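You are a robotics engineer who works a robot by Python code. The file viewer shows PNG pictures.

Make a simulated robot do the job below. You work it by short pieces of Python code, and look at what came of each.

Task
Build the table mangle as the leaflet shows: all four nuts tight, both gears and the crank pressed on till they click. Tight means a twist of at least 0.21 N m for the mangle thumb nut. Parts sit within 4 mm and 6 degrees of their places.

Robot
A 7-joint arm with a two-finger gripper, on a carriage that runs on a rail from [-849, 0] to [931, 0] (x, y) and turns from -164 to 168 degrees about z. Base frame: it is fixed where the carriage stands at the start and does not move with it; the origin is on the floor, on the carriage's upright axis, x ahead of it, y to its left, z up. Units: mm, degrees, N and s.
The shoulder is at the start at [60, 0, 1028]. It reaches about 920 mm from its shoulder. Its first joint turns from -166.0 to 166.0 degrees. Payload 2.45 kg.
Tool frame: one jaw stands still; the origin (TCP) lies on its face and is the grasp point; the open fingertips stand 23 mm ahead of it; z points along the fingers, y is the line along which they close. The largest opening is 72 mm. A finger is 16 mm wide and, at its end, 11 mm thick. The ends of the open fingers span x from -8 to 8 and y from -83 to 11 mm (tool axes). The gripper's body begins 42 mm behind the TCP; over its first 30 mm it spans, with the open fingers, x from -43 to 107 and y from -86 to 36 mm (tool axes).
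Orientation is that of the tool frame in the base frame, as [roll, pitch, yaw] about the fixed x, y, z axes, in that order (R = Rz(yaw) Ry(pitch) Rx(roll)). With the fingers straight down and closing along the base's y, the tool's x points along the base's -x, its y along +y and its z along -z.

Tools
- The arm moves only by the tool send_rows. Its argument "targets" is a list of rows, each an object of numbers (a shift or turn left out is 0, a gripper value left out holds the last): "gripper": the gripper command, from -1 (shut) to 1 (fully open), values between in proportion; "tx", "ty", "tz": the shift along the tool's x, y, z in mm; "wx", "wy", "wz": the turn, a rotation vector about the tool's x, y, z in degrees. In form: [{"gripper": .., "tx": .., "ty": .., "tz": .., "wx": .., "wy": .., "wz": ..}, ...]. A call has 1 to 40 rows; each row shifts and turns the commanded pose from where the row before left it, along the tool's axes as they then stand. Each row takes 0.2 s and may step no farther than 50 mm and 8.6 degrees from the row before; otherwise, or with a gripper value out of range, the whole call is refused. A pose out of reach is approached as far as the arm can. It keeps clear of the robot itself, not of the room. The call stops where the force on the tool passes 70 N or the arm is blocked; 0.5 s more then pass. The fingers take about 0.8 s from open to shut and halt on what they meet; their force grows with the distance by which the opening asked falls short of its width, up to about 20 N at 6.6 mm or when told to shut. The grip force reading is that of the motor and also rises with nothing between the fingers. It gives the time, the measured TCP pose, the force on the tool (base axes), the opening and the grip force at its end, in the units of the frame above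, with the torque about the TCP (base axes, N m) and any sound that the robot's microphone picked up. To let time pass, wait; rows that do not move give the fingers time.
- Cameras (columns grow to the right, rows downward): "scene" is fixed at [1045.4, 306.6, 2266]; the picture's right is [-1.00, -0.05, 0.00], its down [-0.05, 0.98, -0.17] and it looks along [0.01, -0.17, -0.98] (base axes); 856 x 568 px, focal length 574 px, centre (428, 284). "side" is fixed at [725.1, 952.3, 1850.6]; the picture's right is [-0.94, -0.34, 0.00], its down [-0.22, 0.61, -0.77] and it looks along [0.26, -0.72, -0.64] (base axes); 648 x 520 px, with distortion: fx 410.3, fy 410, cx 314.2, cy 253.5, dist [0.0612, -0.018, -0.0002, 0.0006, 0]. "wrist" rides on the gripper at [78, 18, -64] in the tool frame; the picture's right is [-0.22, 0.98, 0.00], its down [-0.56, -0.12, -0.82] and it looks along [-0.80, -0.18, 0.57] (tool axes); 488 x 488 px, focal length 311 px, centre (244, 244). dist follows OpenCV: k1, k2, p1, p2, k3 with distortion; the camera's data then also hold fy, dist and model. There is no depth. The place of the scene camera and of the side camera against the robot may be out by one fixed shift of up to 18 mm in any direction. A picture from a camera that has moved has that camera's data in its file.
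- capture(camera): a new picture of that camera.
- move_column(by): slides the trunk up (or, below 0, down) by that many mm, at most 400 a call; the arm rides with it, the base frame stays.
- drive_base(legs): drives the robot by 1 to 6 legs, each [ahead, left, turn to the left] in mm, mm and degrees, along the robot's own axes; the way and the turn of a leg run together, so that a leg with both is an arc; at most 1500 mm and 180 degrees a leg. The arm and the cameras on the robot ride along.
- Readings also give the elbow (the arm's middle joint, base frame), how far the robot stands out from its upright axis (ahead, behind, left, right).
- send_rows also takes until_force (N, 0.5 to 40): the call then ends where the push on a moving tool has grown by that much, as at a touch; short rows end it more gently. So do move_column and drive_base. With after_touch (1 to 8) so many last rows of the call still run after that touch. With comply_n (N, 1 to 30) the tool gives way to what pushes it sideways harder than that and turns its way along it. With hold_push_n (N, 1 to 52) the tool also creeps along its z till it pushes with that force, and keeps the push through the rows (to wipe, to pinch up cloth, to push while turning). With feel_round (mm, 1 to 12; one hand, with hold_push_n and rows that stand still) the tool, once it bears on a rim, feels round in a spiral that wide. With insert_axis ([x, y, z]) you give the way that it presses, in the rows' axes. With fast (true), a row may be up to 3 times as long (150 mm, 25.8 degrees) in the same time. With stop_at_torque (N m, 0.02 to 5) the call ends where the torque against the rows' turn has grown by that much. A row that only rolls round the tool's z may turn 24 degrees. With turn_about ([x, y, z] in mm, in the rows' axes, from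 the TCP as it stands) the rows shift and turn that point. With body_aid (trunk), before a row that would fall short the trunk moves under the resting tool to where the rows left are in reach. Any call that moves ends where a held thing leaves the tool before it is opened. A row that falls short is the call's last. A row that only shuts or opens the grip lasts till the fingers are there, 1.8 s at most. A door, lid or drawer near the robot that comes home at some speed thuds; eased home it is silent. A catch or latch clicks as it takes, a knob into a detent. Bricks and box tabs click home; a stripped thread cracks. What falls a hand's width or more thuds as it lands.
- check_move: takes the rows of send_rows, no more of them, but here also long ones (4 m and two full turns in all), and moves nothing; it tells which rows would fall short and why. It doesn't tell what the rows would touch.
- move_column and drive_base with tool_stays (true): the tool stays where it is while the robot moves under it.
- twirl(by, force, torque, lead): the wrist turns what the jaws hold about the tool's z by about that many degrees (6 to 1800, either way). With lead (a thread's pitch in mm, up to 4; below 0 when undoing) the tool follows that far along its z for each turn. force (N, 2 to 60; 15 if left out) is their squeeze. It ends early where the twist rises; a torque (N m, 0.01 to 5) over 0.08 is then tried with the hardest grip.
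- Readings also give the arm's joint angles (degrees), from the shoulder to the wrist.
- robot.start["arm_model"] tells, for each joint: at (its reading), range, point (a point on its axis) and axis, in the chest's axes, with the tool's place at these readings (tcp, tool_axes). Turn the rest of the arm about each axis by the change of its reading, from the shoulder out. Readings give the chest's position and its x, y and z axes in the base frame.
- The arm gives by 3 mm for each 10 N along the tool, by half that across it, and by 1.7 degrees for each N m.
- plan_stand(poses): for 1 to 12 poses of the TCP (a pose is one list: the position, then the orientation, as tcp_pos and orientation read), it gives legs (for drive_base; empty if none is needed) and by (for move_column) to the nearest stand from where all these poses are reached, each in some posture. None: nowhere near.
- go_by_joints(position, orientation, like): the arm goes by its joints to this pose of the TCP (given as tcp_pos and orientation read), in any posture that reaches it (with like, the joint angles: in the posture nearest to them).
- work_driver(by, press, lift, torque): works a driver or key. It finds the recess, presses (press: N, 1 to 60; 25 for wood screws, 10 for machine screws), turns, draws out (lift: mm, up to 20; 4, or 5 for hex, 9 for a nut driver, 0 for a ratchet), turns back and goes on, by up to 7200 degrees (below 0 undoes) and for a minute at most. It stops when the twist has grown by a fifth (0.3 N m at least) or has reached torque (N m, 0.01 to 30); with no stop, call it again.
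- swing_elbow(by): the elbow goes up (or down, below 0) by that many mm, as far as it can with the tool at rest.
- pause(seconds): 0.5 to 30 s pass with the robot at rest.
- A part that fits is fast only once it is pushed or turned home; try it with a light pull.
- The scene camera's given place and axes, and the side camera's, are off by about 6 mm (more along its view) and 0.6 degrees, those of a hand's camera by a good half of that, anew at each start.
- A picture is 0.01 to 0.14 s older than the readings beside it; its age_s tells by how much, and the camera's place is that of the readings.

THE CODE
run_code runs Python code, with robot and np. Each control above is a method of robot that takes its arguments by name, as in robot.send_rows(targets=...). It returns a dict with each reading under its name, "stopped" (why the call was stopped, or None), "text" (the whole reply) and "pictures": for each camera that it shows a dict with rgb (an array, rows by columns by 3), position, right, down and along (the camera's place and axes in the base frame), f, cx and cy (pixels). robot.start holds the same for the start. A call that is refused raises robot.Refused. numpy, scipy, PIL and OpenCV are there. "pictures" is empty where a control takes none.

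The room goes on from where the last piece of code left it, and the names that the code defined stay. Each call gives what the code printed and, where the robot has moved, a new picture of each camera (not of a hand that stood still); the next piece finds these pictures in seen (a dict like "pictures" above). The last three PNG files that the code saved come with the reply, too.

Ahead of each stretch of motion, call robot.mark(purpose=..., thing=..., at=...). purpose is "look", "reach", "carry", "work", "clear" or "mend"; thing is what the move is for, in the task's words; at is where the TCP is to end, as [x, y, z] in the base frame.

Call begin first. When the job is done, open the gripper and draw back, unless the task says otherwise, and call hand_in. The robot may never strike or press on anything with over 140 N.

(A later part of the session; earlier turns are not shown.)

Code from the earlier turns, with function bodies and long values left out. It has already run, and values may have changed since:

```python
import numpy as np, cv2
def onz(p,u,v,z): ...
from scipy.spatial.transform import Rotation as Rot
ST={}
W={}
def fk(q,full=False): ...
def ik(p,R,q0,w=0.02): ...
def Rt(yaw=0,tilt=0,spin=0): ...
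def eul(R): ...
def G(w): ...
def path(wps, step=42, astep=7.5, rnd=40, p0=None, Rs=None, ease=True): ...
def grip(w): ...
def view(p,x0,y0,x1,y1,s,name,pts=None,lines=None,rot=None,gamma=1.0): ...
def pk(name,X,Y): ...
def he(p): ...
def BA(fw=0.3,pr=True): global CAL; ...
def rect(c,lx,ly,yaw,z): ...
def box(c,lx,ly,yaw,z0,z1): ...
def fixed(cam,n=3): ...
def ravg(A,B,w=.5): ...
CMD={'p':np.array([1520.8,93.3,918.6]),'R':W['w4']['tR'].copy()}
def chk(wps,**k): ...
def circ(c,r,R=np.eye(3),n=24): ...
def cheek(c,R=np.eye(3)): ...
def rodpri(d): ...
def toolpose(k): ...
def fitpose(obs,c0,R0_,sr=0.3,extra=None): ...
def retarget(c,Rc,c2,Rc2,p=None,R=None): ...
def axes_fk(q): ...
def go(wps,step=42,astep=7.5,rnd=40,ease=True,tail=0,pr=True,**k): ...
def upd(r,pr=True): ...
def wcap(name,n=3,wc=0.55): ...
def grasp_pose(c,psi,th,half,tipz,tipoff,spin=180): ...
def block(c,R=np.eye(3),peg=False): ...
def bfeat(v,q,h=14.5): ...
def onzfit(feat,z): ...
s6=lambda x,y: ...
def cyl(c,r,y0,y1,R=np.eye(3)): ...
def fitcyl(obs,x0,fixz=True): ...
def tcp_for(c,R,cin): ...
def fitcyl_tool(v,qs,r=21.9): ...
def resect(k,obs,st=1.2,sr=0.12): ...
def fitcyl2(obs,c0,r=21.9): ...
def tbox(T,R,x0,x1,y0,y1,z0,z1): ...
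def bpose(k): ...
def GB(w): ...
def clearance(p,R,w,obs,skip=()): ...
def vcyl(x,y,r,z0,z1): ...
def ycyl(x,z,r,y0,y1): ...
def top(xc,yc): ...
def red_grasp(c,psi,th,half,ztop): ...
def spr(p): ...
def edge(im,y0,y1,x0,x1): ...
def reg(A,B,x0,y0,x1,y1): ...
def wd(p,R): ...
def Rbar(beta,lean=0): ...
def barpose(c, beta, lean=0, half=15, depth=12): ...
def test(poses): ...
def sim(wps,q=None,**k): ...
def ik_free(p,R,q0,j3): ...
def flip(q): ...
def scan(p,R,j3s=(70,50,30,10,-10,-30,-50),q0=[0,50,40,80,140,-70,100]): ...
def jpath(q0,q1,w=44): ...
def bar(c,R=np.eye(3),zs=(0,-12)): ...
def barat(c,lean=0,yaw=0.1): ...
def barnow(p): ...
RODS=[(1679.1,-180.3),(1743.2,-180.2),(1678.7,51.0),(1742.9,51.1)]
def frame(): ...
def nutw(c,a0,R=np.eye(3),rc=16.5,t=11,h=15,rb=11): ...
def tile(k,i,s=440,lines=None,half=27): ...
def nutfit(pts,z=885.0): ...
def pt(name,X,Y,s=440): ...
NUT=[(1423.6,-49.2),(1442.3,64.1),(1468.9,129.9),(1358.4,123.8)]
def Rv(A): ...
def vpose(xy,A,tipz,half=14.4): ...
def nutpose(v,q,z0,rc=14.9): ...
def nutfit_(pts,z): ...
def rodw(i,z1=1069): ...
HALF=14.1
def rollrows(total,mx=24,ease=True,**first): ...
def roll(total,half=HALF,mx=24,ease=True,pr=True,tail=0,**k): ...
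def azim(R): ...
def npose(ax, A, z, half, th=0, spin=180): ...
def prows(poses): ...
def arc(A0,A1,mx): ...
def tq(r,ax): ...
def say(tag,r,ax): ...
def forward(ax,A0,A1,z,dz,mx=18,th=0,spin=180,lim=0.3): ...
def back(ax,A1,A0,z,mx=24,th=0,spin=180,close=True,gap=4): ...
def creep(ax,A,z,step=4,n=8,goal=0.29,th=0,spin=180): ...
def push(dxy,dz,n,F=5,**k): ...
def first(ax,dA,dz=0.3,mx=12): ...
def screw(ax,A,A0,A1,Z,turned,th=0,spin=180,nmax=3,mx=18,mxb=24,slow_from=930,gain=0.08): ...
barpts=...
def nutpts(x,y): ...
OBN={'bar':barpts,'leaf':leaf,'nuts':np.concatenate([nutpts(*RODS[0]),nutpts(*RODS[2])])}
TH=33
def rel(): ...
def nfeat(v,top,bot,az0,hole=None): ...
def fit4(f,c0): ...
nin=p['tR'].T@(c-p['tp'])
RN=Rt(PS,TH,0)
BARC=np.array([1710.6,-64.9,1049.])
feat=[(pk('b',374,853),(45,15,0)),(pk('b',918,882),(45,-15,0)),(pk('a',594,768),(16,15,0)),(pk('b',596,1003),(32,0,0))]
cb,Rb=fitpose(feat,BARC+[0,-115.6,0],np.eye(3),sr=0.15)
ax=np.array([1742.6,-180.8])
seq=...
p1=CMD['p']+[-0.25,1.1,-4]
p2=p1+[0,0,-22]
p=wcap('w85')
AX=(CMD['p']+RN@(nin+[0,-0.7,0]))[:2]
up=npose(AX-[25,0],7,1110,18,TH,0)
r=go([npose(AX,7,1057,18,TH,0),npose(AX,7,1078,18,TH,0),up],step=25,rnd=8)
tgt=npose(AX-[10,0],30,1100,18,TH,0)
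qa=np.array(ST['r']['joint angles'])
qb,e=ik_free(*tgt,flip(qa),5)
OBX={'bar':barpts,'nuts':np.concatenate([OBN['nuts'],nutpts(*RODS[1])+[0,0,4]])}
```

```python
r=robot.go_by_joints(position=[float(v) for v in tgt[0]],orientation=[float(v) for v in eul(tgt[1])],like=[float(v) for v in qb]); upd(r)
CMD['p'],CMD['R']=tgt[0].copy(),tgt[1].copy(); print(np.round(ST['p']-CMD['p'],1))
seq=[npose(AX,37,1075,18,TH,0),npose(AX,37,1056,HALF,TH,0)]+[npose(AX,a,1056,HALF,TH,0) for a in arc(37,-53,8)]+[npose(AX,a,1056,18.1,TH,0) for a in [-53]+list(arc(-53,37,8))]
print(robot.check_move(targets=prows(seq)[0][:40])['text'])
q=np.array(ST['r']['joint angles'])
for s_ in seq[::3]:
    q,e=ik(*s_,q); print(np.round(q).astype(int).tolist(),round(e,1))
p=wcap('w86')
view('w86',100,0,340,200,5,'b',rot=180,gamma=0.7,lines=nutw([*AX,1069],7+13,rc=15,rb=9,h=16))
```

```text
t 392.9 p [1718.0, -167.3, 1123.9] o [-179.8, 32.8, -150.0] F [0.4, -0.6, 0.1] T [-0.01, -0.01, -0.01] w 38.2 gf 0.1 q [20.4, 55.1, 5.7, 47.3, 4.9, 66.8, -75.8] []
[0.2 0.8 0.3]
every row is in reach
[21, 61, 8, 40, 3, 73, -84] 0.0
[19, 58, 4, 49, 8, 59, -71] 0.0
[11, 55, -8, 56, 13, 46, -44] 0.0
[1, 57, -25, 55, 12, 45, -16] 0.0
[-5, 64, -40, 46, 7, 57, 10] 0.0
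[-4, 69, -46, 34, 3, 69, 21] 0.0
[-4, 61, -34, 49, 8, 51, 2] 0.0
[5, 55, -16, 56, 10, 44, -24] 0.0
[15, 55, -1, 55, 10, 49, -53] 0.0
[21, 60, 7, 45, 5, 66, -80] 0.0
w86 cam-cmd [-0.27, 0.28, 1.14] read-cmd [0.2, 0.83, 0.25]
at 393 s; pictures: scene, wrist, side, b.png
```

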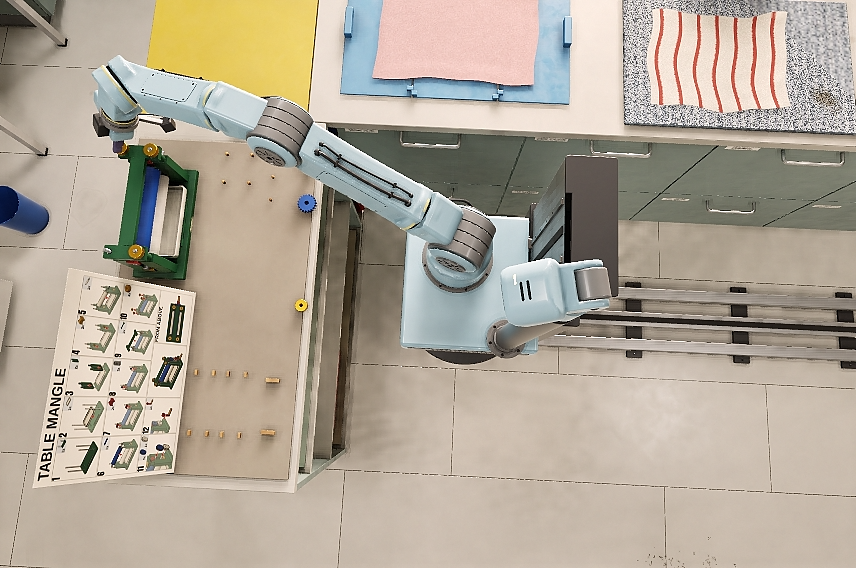

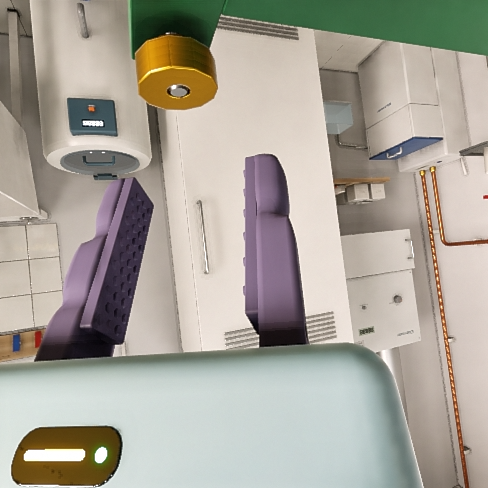

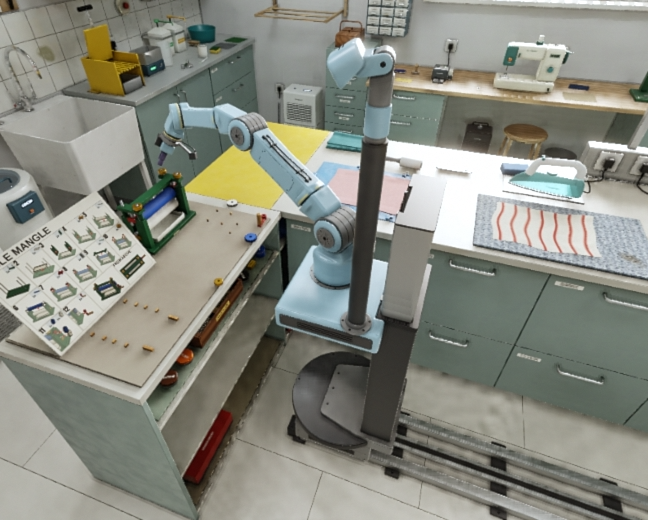

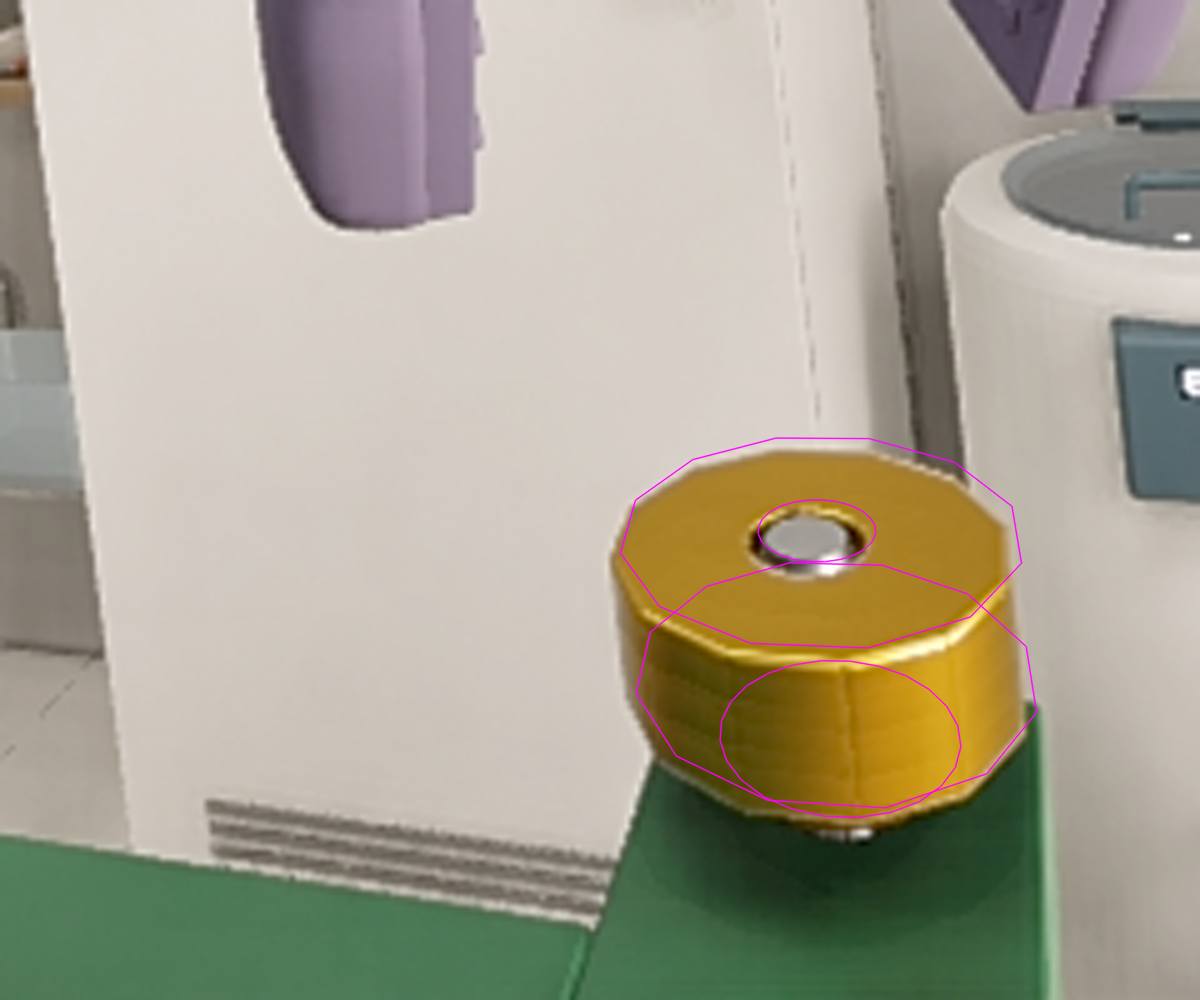

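```python
AX=AX+[-0.3,-0.3]; Z=1055.2
robot.mark(purpose='work',thing='thumb nut',at=[float(v) for v in npose(AX,-53,Z,HALF,TH,0)[0]])
r=go([npose(AX,37,1074,18,TH,0),npose(AX,37,Z+1,18,TH,0),npose(AX,37,Z,HALF,TH,0)],step=14,rnd=4,pr=False)
r=grip(0); say('grip',r,AX)
r,A=forward(AX,37,-53,Z,0.3,mx=8.4,th=TH,spin=0,lim=0.35); turned=23+37-A
if not r['stopped']:
    r,AX,A,Z,turned=screw(AX,A,37,-53,Z-0.3,turned,th=TH,spin=0,nmax=1,mx=12,mxb=14,gain=0)
p=wcap('w87')
view('w87',140,90,300,250,7,'b',rot=180,gamma=0.7)
```

```text
t 395.3 p [1728.9, -173.5, 1079.4] o [179.8, 32.8, -143.2] F [-2.8, 1.6, -0.2] T [0.05, 0.02, 0.03] w 28.9 gf 20.1 q [21.6, 62.0, 8.3, 40.8, 3.1, 70.8, -84.0] ['mean force: [-2.48, 1.75, -0.17]']
grip t 395.3 A -143.2 F [-2.8, 1.6, -0.2] Tz 0.03 Tax 0.028 w 28.9 gf 20.1 e [0.4, -0.1, 0.6] q [22, 62, 8, 41, 3, 71, -84]  []
fwd t 398.1 A 126.7 F [-0.4, 5.0, -0.5] Tz -0.01 Tax 0.028 w 28.9 gf 20.1 e [-0.8, 2.0, 0.3] q [-5, 68, -44, 36, 2, 68, 21]  []
back t 401.6 A -142.6 F [0.8, 2.0, 0.5] Tz 0.01 Tax -0.024 w 29.3 gf 19.6 e [-0.2, -0.2, 1.8] q [23, 62, 11, 41, 1, 70, -84]  []
fwd t 403.8 A 127.0 F [2.3, 2.4, 1.0] Tz 0.02 Tax 0.003 w 29.0 gf 19.9 e [-0.2, 0.6, 1.6] q [-4, 68, -42, 36, 0, 68, 22]  []
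turned 203 Z 1054.5875 ax [1742.4 -180.6]
w87 cam-cmd [-0.82, 1.46, 0.8] read-cmd [-0.16, 0.58, 1.57]
at 404 s; pictures: scene, wrist, side, b.png
```

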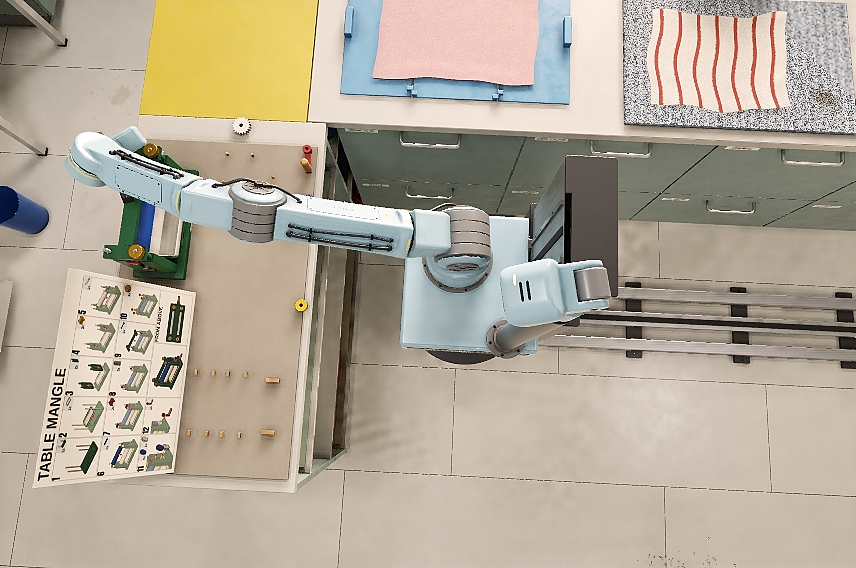

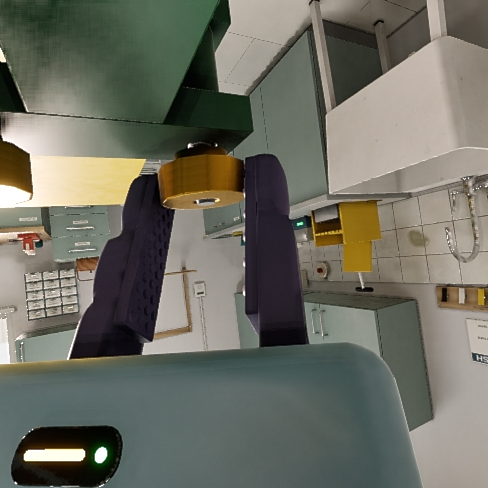

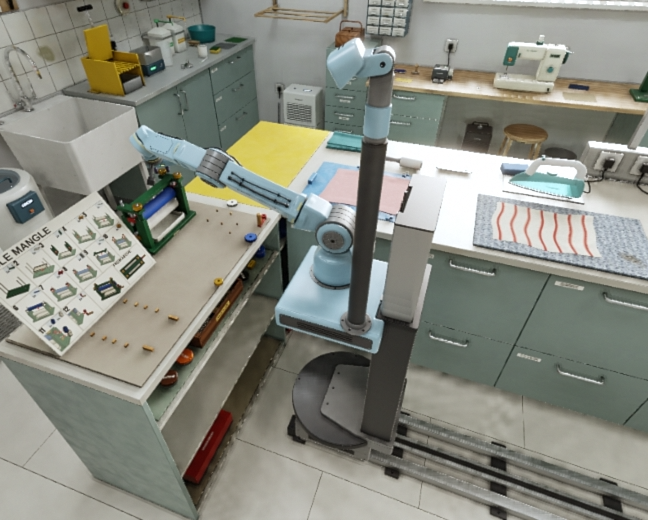

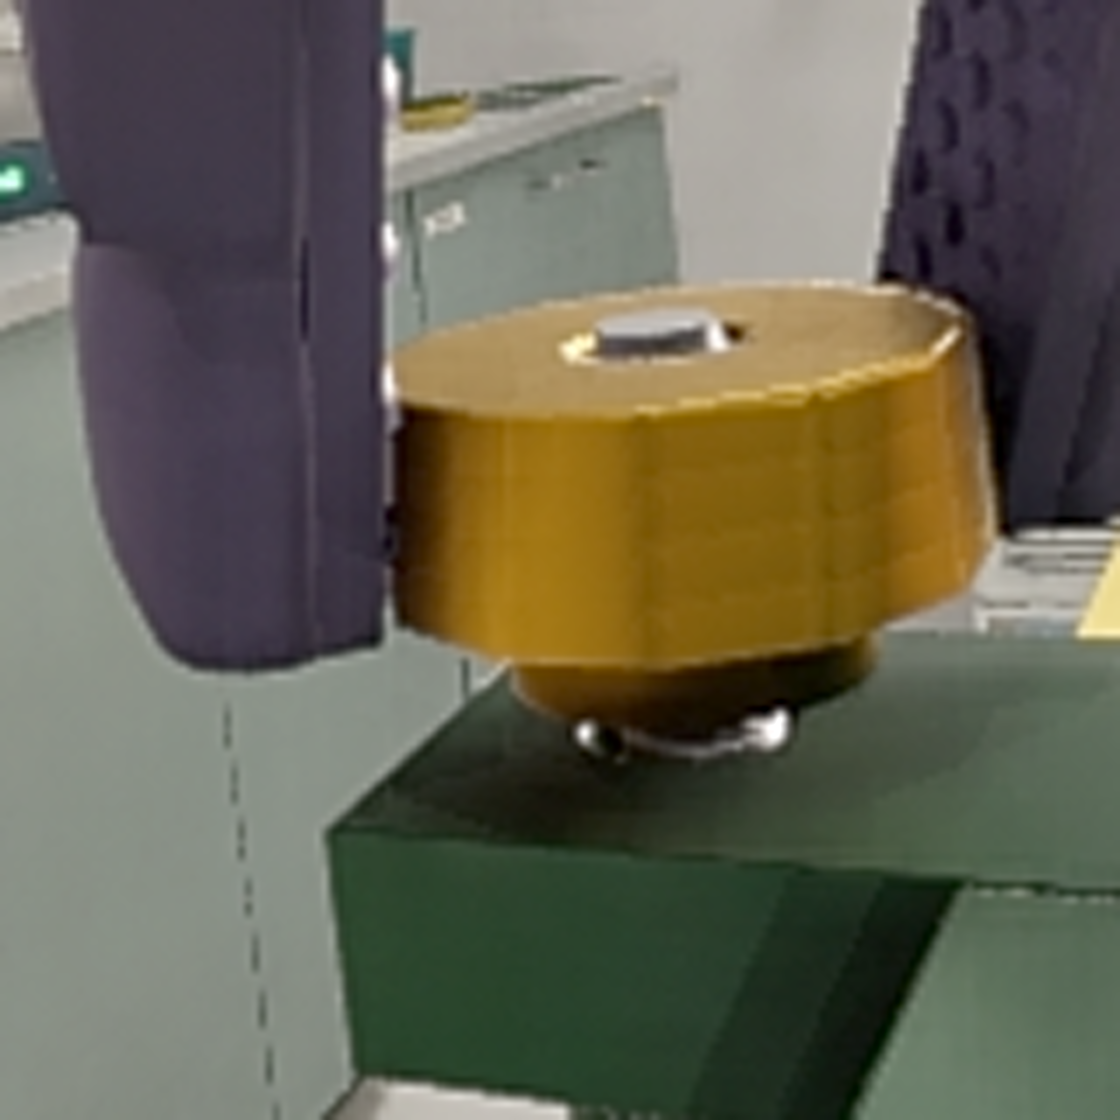

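```python
import inspect
AX=np.array(AX)+[0,0.3]
robot.mark(purpose='work',thing='far-right thumb nut',at=[1749.6,-166.7,1076.0])
r,AX,A,Z,turned=screw(AX,A,37,-53,Z,turned,th=TH,spin=0,nmax=5,mx=12,mxb=14,gain=0.04,slow_from=960)
```

```text
back t 406.9 A -143.0 F [-0.1, 2.1, -0.5] Tz 0.05 Tax 0.023 w 29.0 gf 19.6 e [0.6, -0.4, 0.1] q [22, 62, 11, 41, 1, 70, -83]  []
fwd t 409.1 A 126.7 F [2.1, 0.9, 0.6] Tz 0.06 Tax 0.037 w 29.0 gf 20.1 e [1.2, 0.5, 0.8] q [-4, 68, -43, 36, 0, 68, 22]  []
back t 412.2 A -143.0 F [0.6, 1.8, 1.9] Tz 0.04 Tax 0.012 w 29.0 gf 20.0 e [0.7, 0.6, 1.7] q [22, 62, 10, 41, 2, 70, -84]  []
fwd t 414.4 A 126.7 F [2.4, 0.6, 1.7] Tz 0.04 Tax 0.009 w 29.0 gf 20.1 e [0.1, 0.6, 1.2] q [-4, 68, -43, 36, 0, 68, 22]  []
back t 417.5 A -143.2 F [-3.4, 1.1, 0.5] Tz 0.04 Tax 0.048 w 29.0 gf 19.7 e [-0.0, -0.4, 1.9] q [23, 62, 12, 41, 0, 70, -82]  []
fwd t 419.8 A 126.6 F [1.5, 1.7, 1.2] Tz -0.02 Tax -0.029 w 29.0 gf 19.8 e [0.3, 0.4, 2.5] q [-5, 68, -44, 36, 1, 68, 22]  []
back t 423.3 A -143.0 F [-0.4, 0.9, -0.6] Tz 0.05 Tax 0.04 w 29.0 gf 19.4 e [-0.3, 0.4, 1.8] q [23, 62, 11, 41, 0, 69, -83]  []
fwd t 425.5 A 126.6 F [1.9, 0.6, 0.2] Tz 0.05 Tax 0.028 w 28.1 gf 20.4 e [-0.5, -0.5, 1.7] q [-4, 68, -42, 35, -1, 68, 22]  []
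back t 428.6 A -143.1 F [-2.2, 1.2, 0.7] Tz 0.04 Tax 0.04 w 28.1 gf 19.7 e [-0.7, 0.6, 0.7] q [22, 62, 10, 40, 1, 71, -83]  []
fwd t 430.8 A 126.8 F [-0.2, -0.3, 0.3] Tz 0.02 Tax 0.02 w 27.7 gf 20.2 e [1.0, 0.0, 0.8] q [-4, 68, -43, 36, 0, 68, 22]  []
turned 653 Z 1053.025 ax [1742.7 -180.2]
at 431 s; pictures: scene, wrist, side
```

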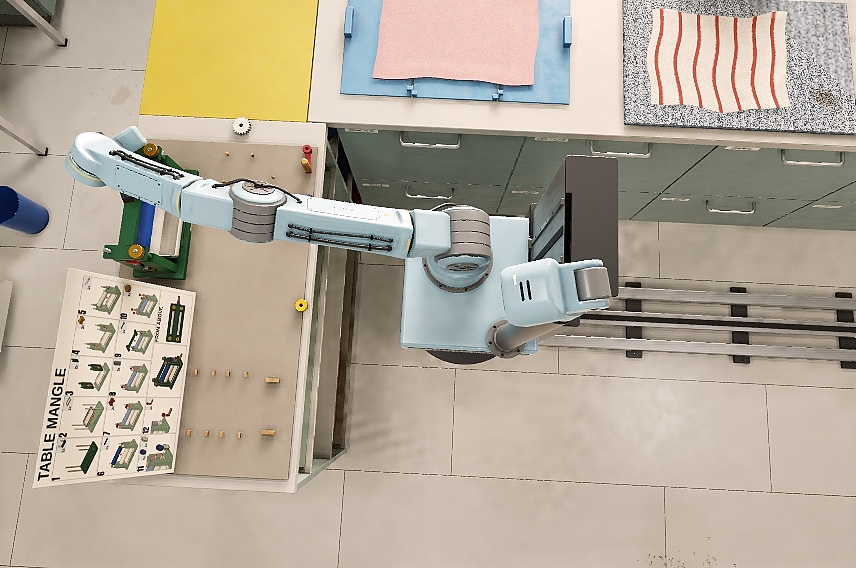

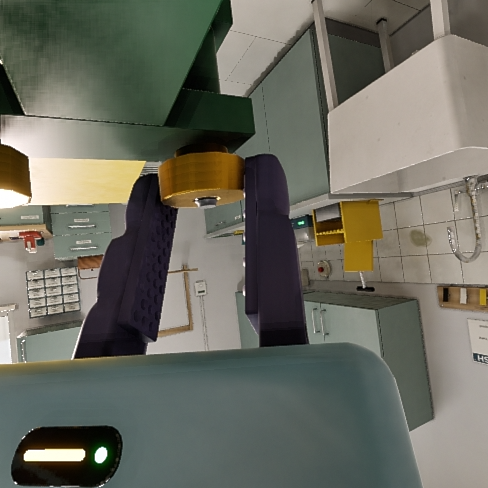

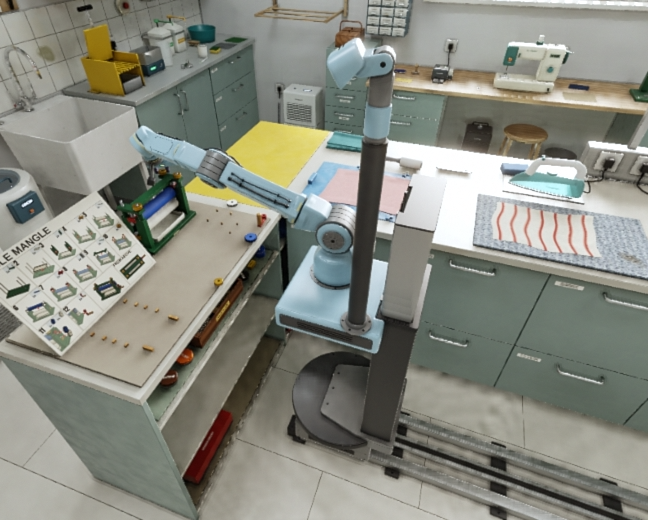

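```python
robot.mark(purpose='work',thing='far-right thumb nut',at=[1749.9,-166.3,1075.0])
r,AX,A,Z,turned=screw(AX,A,37,-53,Z,turned,th=TH,spin=0,nmax=6,mx=12,mxb=14,gain=0.04,slow_from=960)
```

```text
back t 434.7 A -143.3 F [0.9, 0.2, 2.7] Tz 0.0 Tax -0.01 w 27.7 gf 19.6 e [0.7, 0.7, 3.5] q [23, 62, 12, 41, 0, 70, -82]  []
fwd t 436.8 A 126.6 F [0.4, -2.7, 3.4] Tz 0.06 Tax 0.035 w 27.3 gf 20.4 e [0.0, -0.6, 1.8] q [-4, 68, -44, 36, 1, 68, 22]  []
back t 441.1 A -143.3 F [-0.5, 2.2, 0.4] Tz 0.02 Tax -0.004 w 27.3 gf 20.1 e [1.5, 0.1, 2.1] q [23, 62, 12, 41, 0, 70, -82]  []
fwd t 443.3 A 125.9 F [-0.9, 1.4, 1.2] Tz 0.05 Tax 0.073 w 27.3 gf 19.9 e [0.8, -1.1, 2.7] q [-4, 68, -42, 35, -1, 68, 23]  []
back t 446.6 A -143.5 F [-2.1, 1.8, -0.4] Tz 0.03 Tax 0.02 w 27.3 gf 20.0 e [0.5, -0.6, 0.9] q [22, 62, 10, 40, 1, 70, -83]  []
fwd t 448.8 A 126.0 F [-3.1, 0.7, -0.4] Tz -0.06 Tax -0.015 w 27.3 gf 19.8 e [-0.8, -0.8, 2.2] q [-4, 68, -43, 35, 0, 69, 23]  []
back t 451.9 A -143.6 F [-3.1, 1.0, 1.7] Tz -0.01 Tax -0.001 w 27.3 gf 19.2 e [0.9, -0.2, 2.2] q [23, 62, 12, 41, -1, 70, -82]  []
fwd t 454.1 A 126.2 F [-4.2, 1.1, 0.7] Tz -0.04 Tax 0.023 w 27.3 gf 19.8 e [-0.9, -0.5, 2.8] q [-4, 68, -44, 36, 0, 68, 22]  []
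back t 457.9 A -143.4 F [-3.4, 2.0, 0.3] Tz 0.0 Tax -0.005 w 27.3 gf 20.1 e [0.2, -0.7, 3.4] q [23, 62, 12, 41, 0, 70, -82]  []
fwd t 460.7 A 143.8 F [-0.6, -0.2, 0.9] Tz 0.03 Tax 0.037 w 27.7 gf 19.8 e [2.5, -1.8, 1.7] q [-3, 61, -32, 49, 4, 51, 6] stopped in row 11: the torque grew by the amount asked; the commanded  []
turned 1086.0366078156069 Z 1051.521400667307 ax [1742.4 -180.1]
at 461 s; pictures: scene, wrist, side
```

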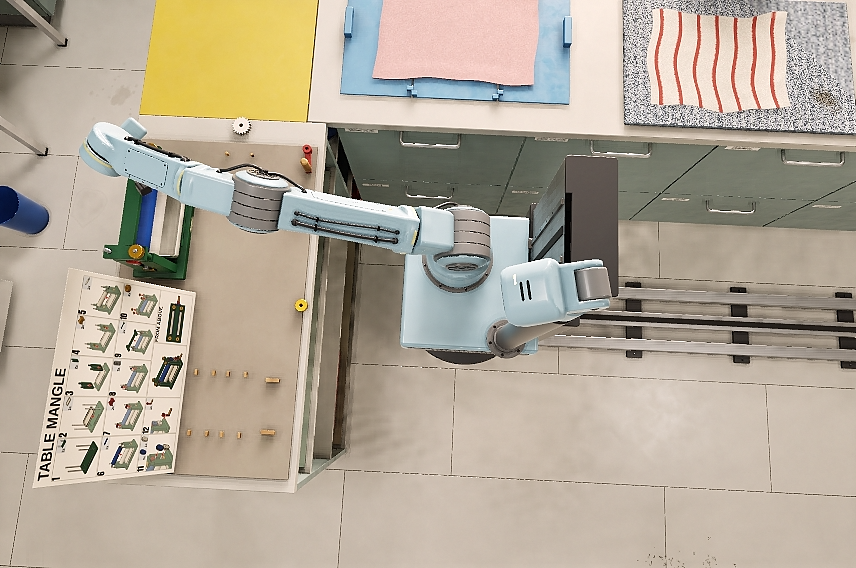

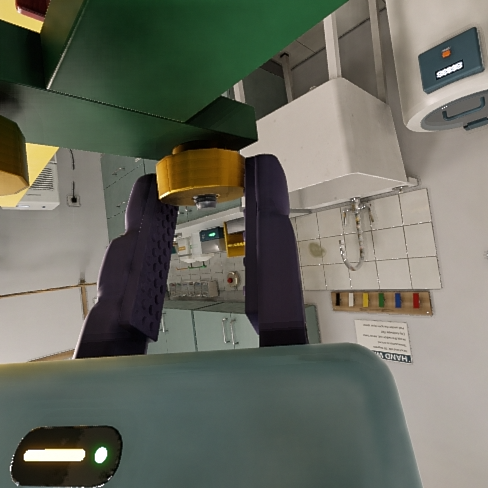

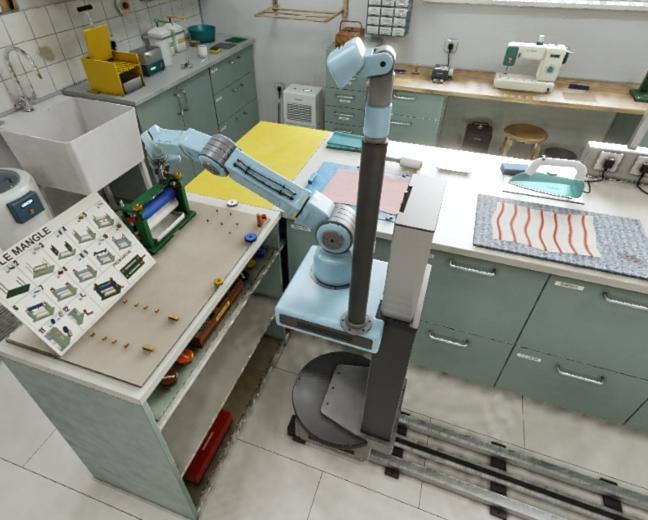

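```python
print(A, r['text'])
robot.mark(purpose='work',thing='far-right thumb nut',at=np.round(npose(AX,A-9,Z,HALF,TH,0)[0],1).tolist())
r,A=creep(AX,A,Z,step=3,n=5,goal=0.30,th=TH,spin=0)
print(A)
```

```text
-36.03660781560698 clock: 460.7
tcp_pos: [1747.7, -166.5, 1076.9]
orientation: [179.7, 33.2, 143.8]
contact_force: [-0.6, -0.2, 0.9]
ft_torque: [0.06, -0.17, 0.03]
width: 27.7
gripper_force: 19.8
joint angles: [-2.6, 61.0, -31.5, 49.0, 3.8, 51.2, 6.5]
elbow: [1358.7, -7.8, 1273.7]
joints allow a turn about the tool's z of: [190.0, -200.0]
trunk travel left (down, up): [-591.0, -1.0]
robot x, y, heading: [932.1, 0.8, -0.3]
stands out: [841.0, 1989.0, 232.0, 222.0]
chest position: [929.0, 0.7, 1108.0]
chest axes: [[1.0, -0.0062, -0.0001], [0.0062, 1.0, -0.0001], [0.0001, 0.0001, 1.0]]
stopped in row 11: the torque grew by the amount asked; the commanded pose is now the measured one
creep t 461.2 A 141.3 F [-1.2, -0.6, -2.2] Tz 0.33 Tax 0.343 w 27.9 gf 19.4 e [2.1, -1.4, 1.7] q [-3, 62, -33, 48, 3, 53, 9]  []
-39.03660781560698
at 461 s; pictures: scene, wrist, side
```

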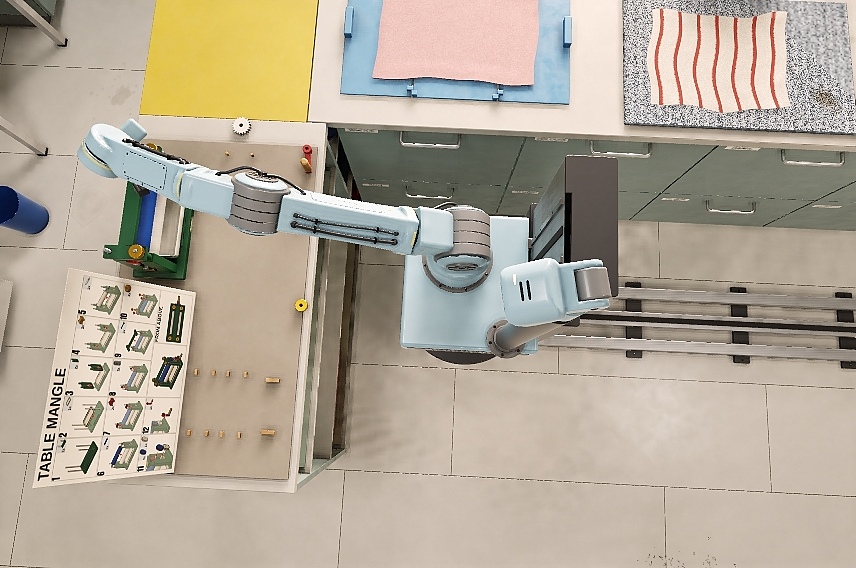

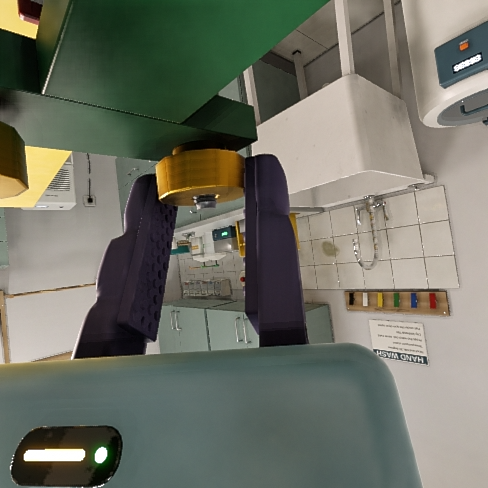

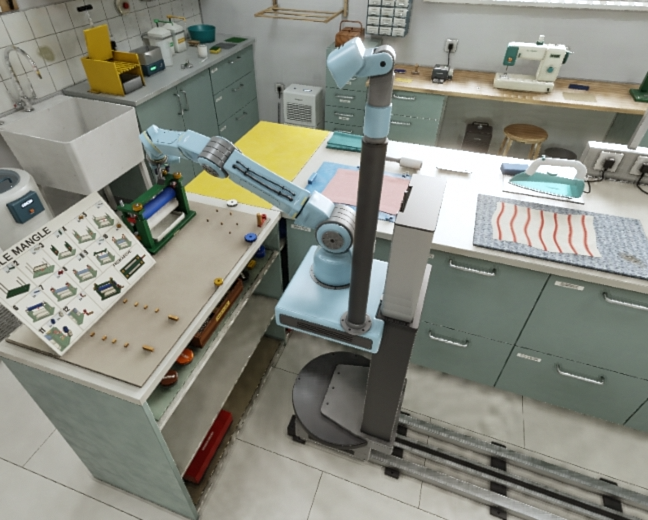

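```python
print(NUT)
print(np.round(ST['p']-CMD['p'],2), np.round(np.degrees(Rot.from_matrix(ST['R']@CMD['R'].T).as_rotvec()),2))
```

```text
[(1423.6, -49.2), (1442.3, 64.1), (1468.9, 129.9), (1358.4, 123.8)]
[ 2.1 -1.4  1.7] [ 0.2 -0.2  0.5]
at 461 s; pictures: none, as the robot has not moved
```

```python
CMD['p'],CMD['R']=ST['p'].copy(),ST['R'].copy()
p0,R0c=CMD['p'].copy(),CMD['R'].copy()
for psi in (-33,27,57,87):
    ph,Rh=npose(NUT[3],psi,873+26,17.6,33,0)
    up=p0+R0c[:,1]*3+np.array([0,0,35])-R0c[:,2]*10
    mid=np.array([1570,-40,1100.])
    wps=[(p0+R0c[:,1]*3,R0c),(up,R0c),(mid,Rt(psi*0.8,33,0) if psi>0 else Rt(psi,33,0)),(ph+[10,0,40],Rh),(ph,Rh)]
    Q=sim(wps)
    print(psi,len(Q)); print(np.round(Q[::2]).astype(int)); print(np.round(Q[-1]).astype(int))
```

```text
-33 17
[[ -3  61 -34  46   2  56   9   0]
 [-10  51 -34  65   3  47   9   0]
 [-19  42 -36  85   5  34  13   0]
 [-28  36 -39 101   5  24  18   0]
 [-40  35 -44 114   8  15  25   0]
 [-50  36 -47 123  12   8  32   0]
 [-61  39 -48 130  18   2  38   0]
 [-69  44 -45 135  25  -3  45   0]
 [-66  48 -39 136  28 -10  49   0]]
[-66  48 -39 136  28 -10  49   0]
27 20
[[ -3  61 -34  46   2  56   9   0]
 [ -5  51 -28  61   4  46   0   0]
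 [ -1  42 -17  78   7  34 -13   0]
 [  6  36  -3  90  10  26 -28   0]
 [ 17  31  12 100  12  23 -43   0]
 [ 24  29  23 110  15  16 -50   0]
 [ 25  28  29 123  20   2 -47   0]
 [ 23  29  34 134  24 -13 -41   0]
 [ 16  33  36 143  30 -30 -33   0]
 [  8  41  32 147  31 -44 -24   5]]
[  5  42  28 147  28 -46 -19   6]
57 23
[[ -3  61 -34  46   2  56   9   0]
 [ -4  53 -28  58   4  48  -1   0]
 [  0  45 -16  72   7  37 -16   0]
 [  8  40  -3  81   9  32 -32   0]
 [ 17  37   9  88  10  31 -48   0]
 [ 25  36  21  93  10  33 -63   0]
 [ 32  35  30  99  10  35 -77   0]
 [ 35  34  36 110  13  27 -80   0]
 [ 37  34  43 123  19  13 -80   0]
 [ 37  38  48 134  23  -3 -76   0]
 [ 32  44  50 143  26 -20 -71   0]
 [ 30  52  48 145  26 -30 -69   0]]
[ 30  52  48 145  26 -30 -69   0]
87 26
[[  -3   61  -34   46    2   56    9    0]
 [  -3   54  -28   56    4   49   -2    0]
 [   1   47  -16   68    7   40  -17    0]
 [   9   42   -4   76    9   36  -33    0]
 [  17   40    8   81   10   36  -50    0]
 [  24   39   18   84    9   39  -66    0]
 [  29   40   25   86    6   45  -81    0]
 [  33   40   31   90    3   51  -93    0]
 [  35   40   36   94    1   53 -103    0]
 [  37   38   39  107    5   43 -105    0]
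 [  38   39   43  120    9   31 -105    0]
 [  36   42   46  131   13   17 -104    0]
 [  33   48   45  136   15    4 -103    0]]
[  32   50   45  137   15    1 -103    0]
at 461 s; pictures: none, as the robot has not moved
```

```python
for psi in (102,117):
    ph,Rh=npose(NUT[3],psi,873+26,17.6,33,0)
    up=p0+R0c[:,1]*3+np.array([0,0,35])-R0c[:,2]*10
    mid=np.array([1560,-30,1100.])
    pg,_=npose(NUT[3],psi,873,17.6,33,0)
    pr_,Rr=npose(RODS[3],65,1080,HALF,33,0)
    wps=[(p0+R0c[:,1]*3,R0c),(up,R0c),(mid,Rt(psi*0.55,33,0)),(ph+[10,-5,40],Rh),(ph,Rh),(pg,Rh),(pg+[0,0,60],Rh),(np.array([1560,60,1110.]),Rt(85,33,0)),(pr_+[-60,0,15],Rr),(pr_,Rr)]
    Q=sim(wps)
    print(psi,len(Q)); print(np.round(Q[::2]).astype(int)); print(np.round(Q[-1]).astype(int))
for a in (75,65,45,20,-25,-30):
    p,R=npose(RODS[3],a,1053,HALF+4,33,0); print(a,round(wd(p,R),1),clearance(p,R,37,OBN), round(wd(npose(RODS[3],a,1080,HALF,33,0)[0],R),1))
```

```text
102 37
[[  -3   61  -34   46    2   56    9    0]
 [  -3   53  -28   58    4   48   -1    0]
 [   1   45  -16   71    7   38  -16    0]
 [   8   40   -4   80    9   33  -32    0]
 [  17   38    9   86   10   32  -48    0]
 [  25   36   20   91   10   35  -64    0]
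 [  31   36   28   95    8   39  -78    0]
 [  35   36   35  100    6   41  -90    0]
 [  39   38   41  109    5   39  -99    0]
 [  39   40   45  119    4   33 -105    0]
 [  36   43   46  127    1   26 -109    0]
 [  30   51   42  132    0   15 -109    0]
 [  33   46   45  131    0   21 -109    0]
 [  34   42   46  121   -1   34 -109    0]
 [  33   41   45  108   -3   46 -107    0]
 [  30   42   42   93   -7   58 -105    0]
 [  24   46   36   78   -9   63  -96    0]
 [  16   54   30   58  -11   68  -87    0]
 [  11   62   27   40  -16   79  -90    0]]
[ 11  62  27  40 -16  79 -90   0]
117 38
[[  -3   61  -34   46    2   56    9    0]
 [  -3   53  -28   57    4   49   -2    0]
 [   1   46  -16   69    7   39  -16    0]
 [   8   41   -4   78    9   34  -33    0]
 [  17   39    9   84   10   34  -49    0]
 [  24   38   19   88    9   37  -65    0]
 [  30   38   27   91    7   42  -79    0]
 [  34   38   33   95    5   46  -92    0]
 [  37   39   38  100    1   49 -103    0]
 [  38   41   43  110   -1   46 -111    0]
 [  36   43   45  118   -5   42 -117    0]
 [  31   47   45  124   -9   37 -120    0]
 [  28   53   40  126   -9   27 -118    0]
 [  32   45   45  123   -7   38 -119    0]
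 [  33   42   45  112   -6   47 -116    0]
 [  31   41   43  100   -6   56 -111    0]
 [  26   43   38   85   -7   62 -103    0]
 [  19   48   32   70   -8   63  -90    0]
 [  12   59   27   46  -13   75  -89    0]]
[ 11  62  26  40 -15  79 -90   0]
75 722.0 {'bar': ('fix', 4.1), 'leaf': ('fix', 36.2), 'nuts': ('fix', 15.8)} 731.0
65 705.5 {'bar': ('fix', 4.0), 'leaf': ('fix', 30.9), 'nuts': ('fix', 16.1)} 714.4
45 678.5 {'bar': ('fix', 4.1), 'leaf': ('fix', 22.5), 'nuts': ('fix', 20.5)} 686.8
20 661.4 {'bar': ('mov', 4.7), 'leaf': ('fix', 21.3), 'nuts': ('cam', 22.8)} 668.2
-25 686.9 {'bar': ('mov', 4.0), 'leaf': ('body', 10.6), 'nuts': ('mov', 28.8)} 690.1
-30 693.6 {'bar': ('mov', 4.1), 'leaf': ('body', 6.6), 'nuts': ('mov', 26.7)} 696.5
at 461 s; pictures: none, as the robot has not moved
```

```python
psi=117
ph,Rh=npose(NUT[3],psi,873+26,17.6,33,0)
up=p0+R0c[:,1]*3+np.array([0,0,35])-R0c[:,2]*10
mid=np.array([1560,-30,1100.])
wps=[(up,R0c,38),(mid,Rt(psi*0.55,33,0),38),(ph+[10,-5,40],Rh,38),(ph,Rh,38)]
worst={}
for pp,RR,w in path([(p0+R0c[:,1]*3,R0c)]+wps,p0=CMD['p'],Rs=CMD['R'])[0]:
    for k,v in clearance(pp,RR,38,OBN).items():
        if k not in worst or v[1]<worst[k][1]: worst[k]=v
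print(worst)
robot.mark(purpose='clear',thing='far-right thumb nut',at=np.round(up,1).tolist())
rows,p,R=prows([{'gripper':G(38)},(p0+R0c[:,1]*3+[0,0,2],R0c)])
r=robot.send_rows(targets=rows); upd(r); CMD['p'],CMD['R']=p,R
robot.mark(purpose='reach',thing='fourth thumb nut',at=np.round(ph,1).tolist())
r=go(wps,tail=1)
wcap('w88')
```

```text
{'bar': ('mov', 21.4), 'leaf': ('mov', 168.9), 'nuts': ('mov', 21.3)}
t 462.2 p [1748.9, -162.7, 1080.9] o [179.7, 33.0, 140.7] F [0.0, -0.7, 0.3] T [0.03, 0.02, 0.0] w 37.7 gf 0.0 q [-3.3, 62.1, -33.7, 46.5, 2.7, 54.5, 9.7] []
t 467.6 p [1346.2, 114.8, 922.6] o [179.7, 33.1, -63.9] F [0.2, 0.3, 0.1] T [-0.01, -0.01, 0.0] w 37.7 gf 0.1 q [27.7, 50.7, 41.3, 126.3, -7.8, 28.6, -118.0] []
  cmd [1345.8  109.7  922.6] reading-cmd [0.39, 5.06, -0.05] [-0.02, 0.27, -0.74]
w88 cam-cmd [0.97, 5.24, 1.29] read-cmd [0.39, 5.06, -0.05]
at 468 s; pictures: scene, wrist, side
```

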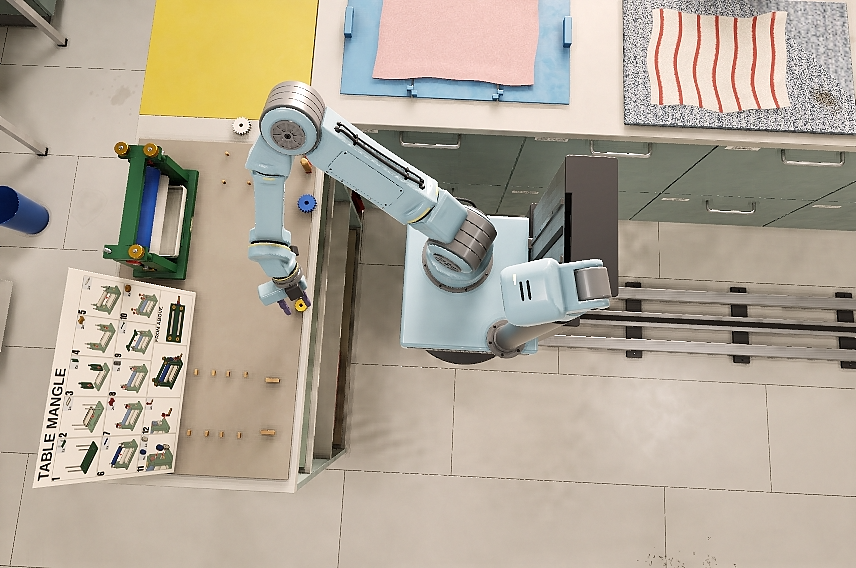

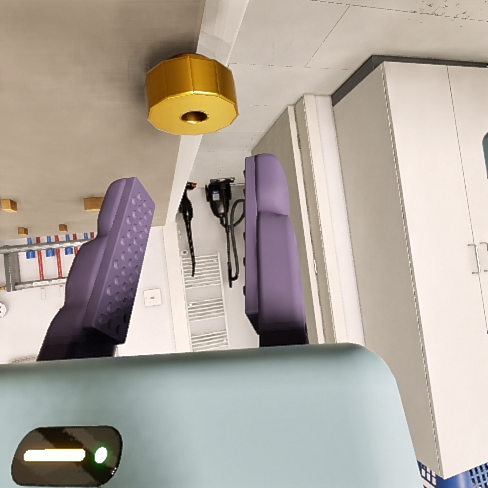

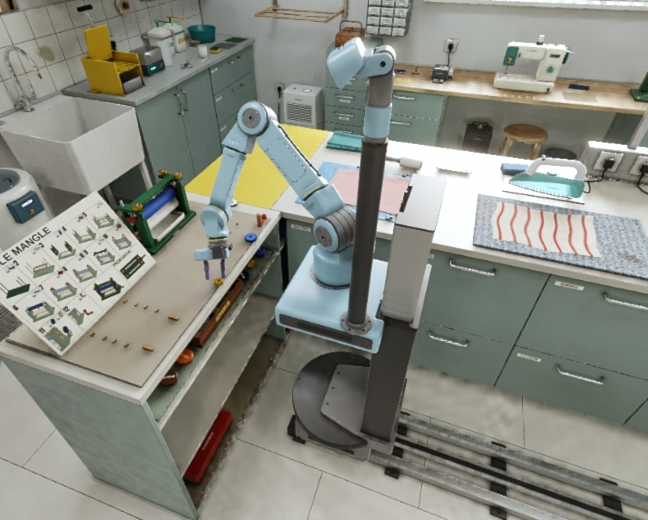

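```python
CMD['p'],CMD['R']=ST['p'].copy(),ST['R'].copy()
v88=view(W['w88'],132,40,252,150,8,'a.png',rot=180)
```

```text
at 468 s; pictures: a.png.png
```

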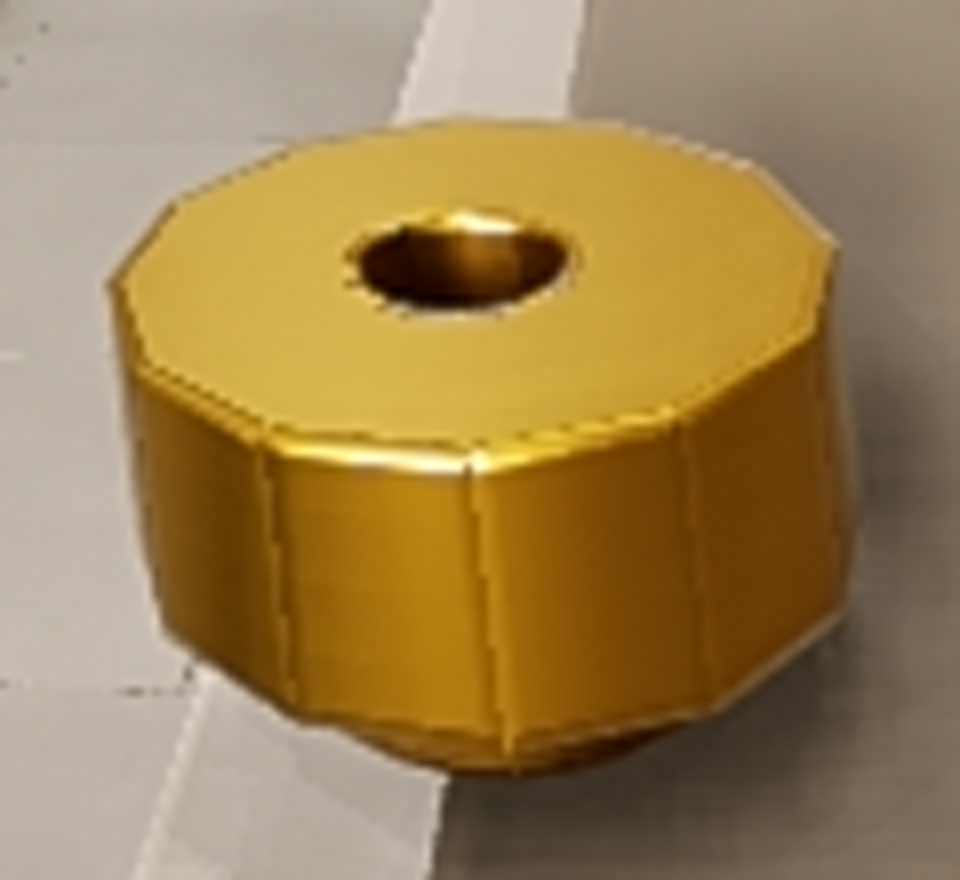

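```python
wcap('w88')
view(W['w88'],132,40,252,150,8,'a',rot=180)
f=nfeat('a',[(108,286),(135,372),(262,442),(472,464),(678,422),(815,337),(838,247)],[None,(165,635),(295,715),(510,745),(715,710),(850,615),None],188,hole=(463,264))
c4=fit4(f,np.array([*NUT[3],886.]))
print(c4)
```

```text
w88 cam-cmd [0.58, 0.18, 1.34] read-cmd [0.0, 0.0, 0.0]
res [-0.1, 0.5, -0.1, 0.2, -0.6, -0.5, -0.4, 0.3, -0.7, -1.4, 0.2, 0.4, 0.4, -1.5, -0.2, 0.1, 0.2, -0.6, 0.3, 0.0, 0.7, -0.3, 0.3, 0.6, -0.2, 0.2] rot [-0.9  0.6 -0.1]
[1356.9  123.5  884.2]
at 468 s; pictures: a.png
```

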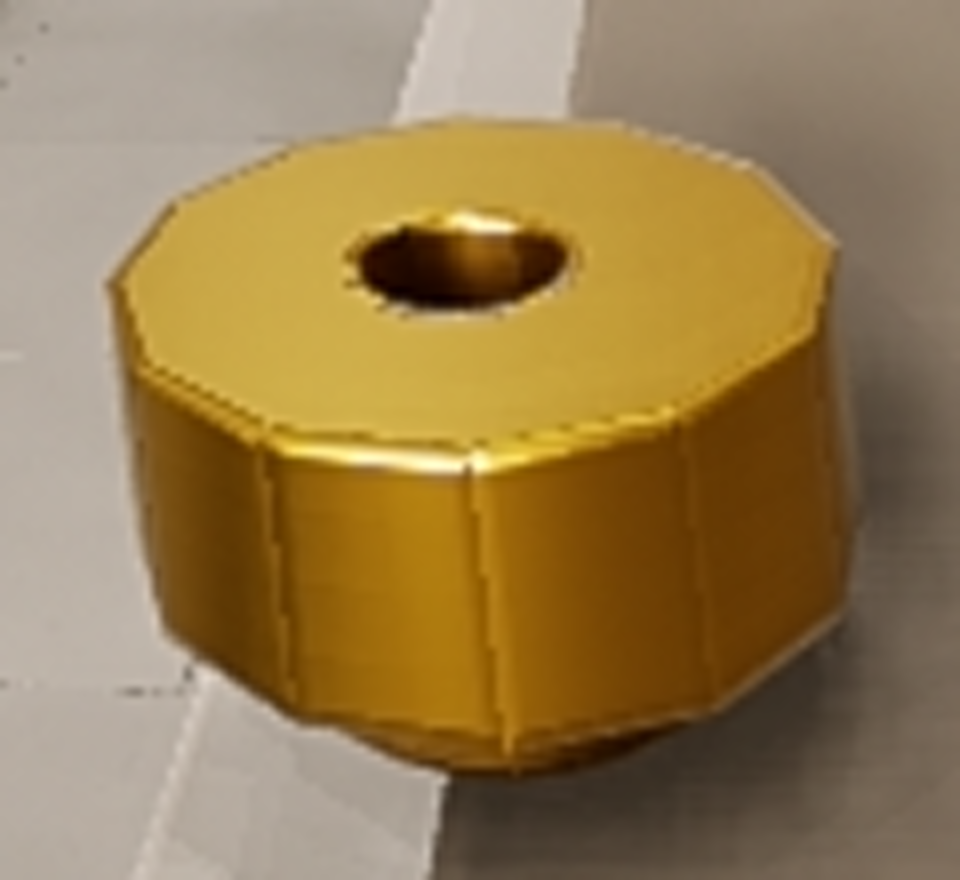

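```python
psi=112.1
pg,Rg=npose(c4[:2],psi,872.3,17.6,33,0)
print(Rg.T@(c4-pg), pg)
robot.mark(purpose='reach',thing='fourth thumb nut',at=np.round(pg,1).tolist())
r=go([(pg+[0,0,14],Rg)],ease=False)
r=go([(pg,Rg)],until_force=4)
if not r['stopped']:
    rows,p,R=prows([(pg-2.8*Rg[:,1],Rg),{'gripper':-1.0}])
    r=robot.send_rows(targets=rows); upd(r); CMD['p'],CMD['R']=p,R
wcap('w89'); view(W['w89'],140,125,260,235,8,'a',rot=180)
```

```text
[  0.7 -17.6  13.6] [1343.2  110.6  895.9]
t 468.3 p [1345.7, 111.1, 911.3] o [-180.0, 33.0, -67.6] F [-0.2, -0.5, -0.3] T [-0.01, 0.0, 0.03] w 37.7 gf 0.1 q [28.5, 52.0, 40.5, 128.0, -5.8, 23.4, -115.8] []
  cmd [1343.2  110.6  909.9] reading-cmd [2.5, 0.53, 1.35] [0.0, -0.0, 0.3]
t 469.3 p [1343.6, 110.0, 899.1] o [-179.9, 33.0, -67.6] F [-0.1, 0.0, 0.3] T [0.01, 0.02, 0.05] w 37.7 gf 0.0 q [27.8, 53.8, 39.4, 127.7, -6.2, 21.7, -115.6] []
  cmd [1343.2  110.6  895.9] reading-cmd [0.4, -0.57, 3.15] [0.03, -0.08, 0.25]
t 470.0 p [1345.5, 112.0, 897.5] o [-180.0, 33.0, -67.7] F [1.5, -0.1, -0.3] T [-0.02, -0.01, 0.0] w 28.4 gf 19.6 q [27.5, 53.9, 39.4, 127.1, -6.3, 22.1, -115.6] []
w89 cam-cmd [3.1, 0.31, 2.35] read-cmd [-0.29, 0.38, 1.55]
at 470 s; pictures: scene, wrist, side, a.png
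```

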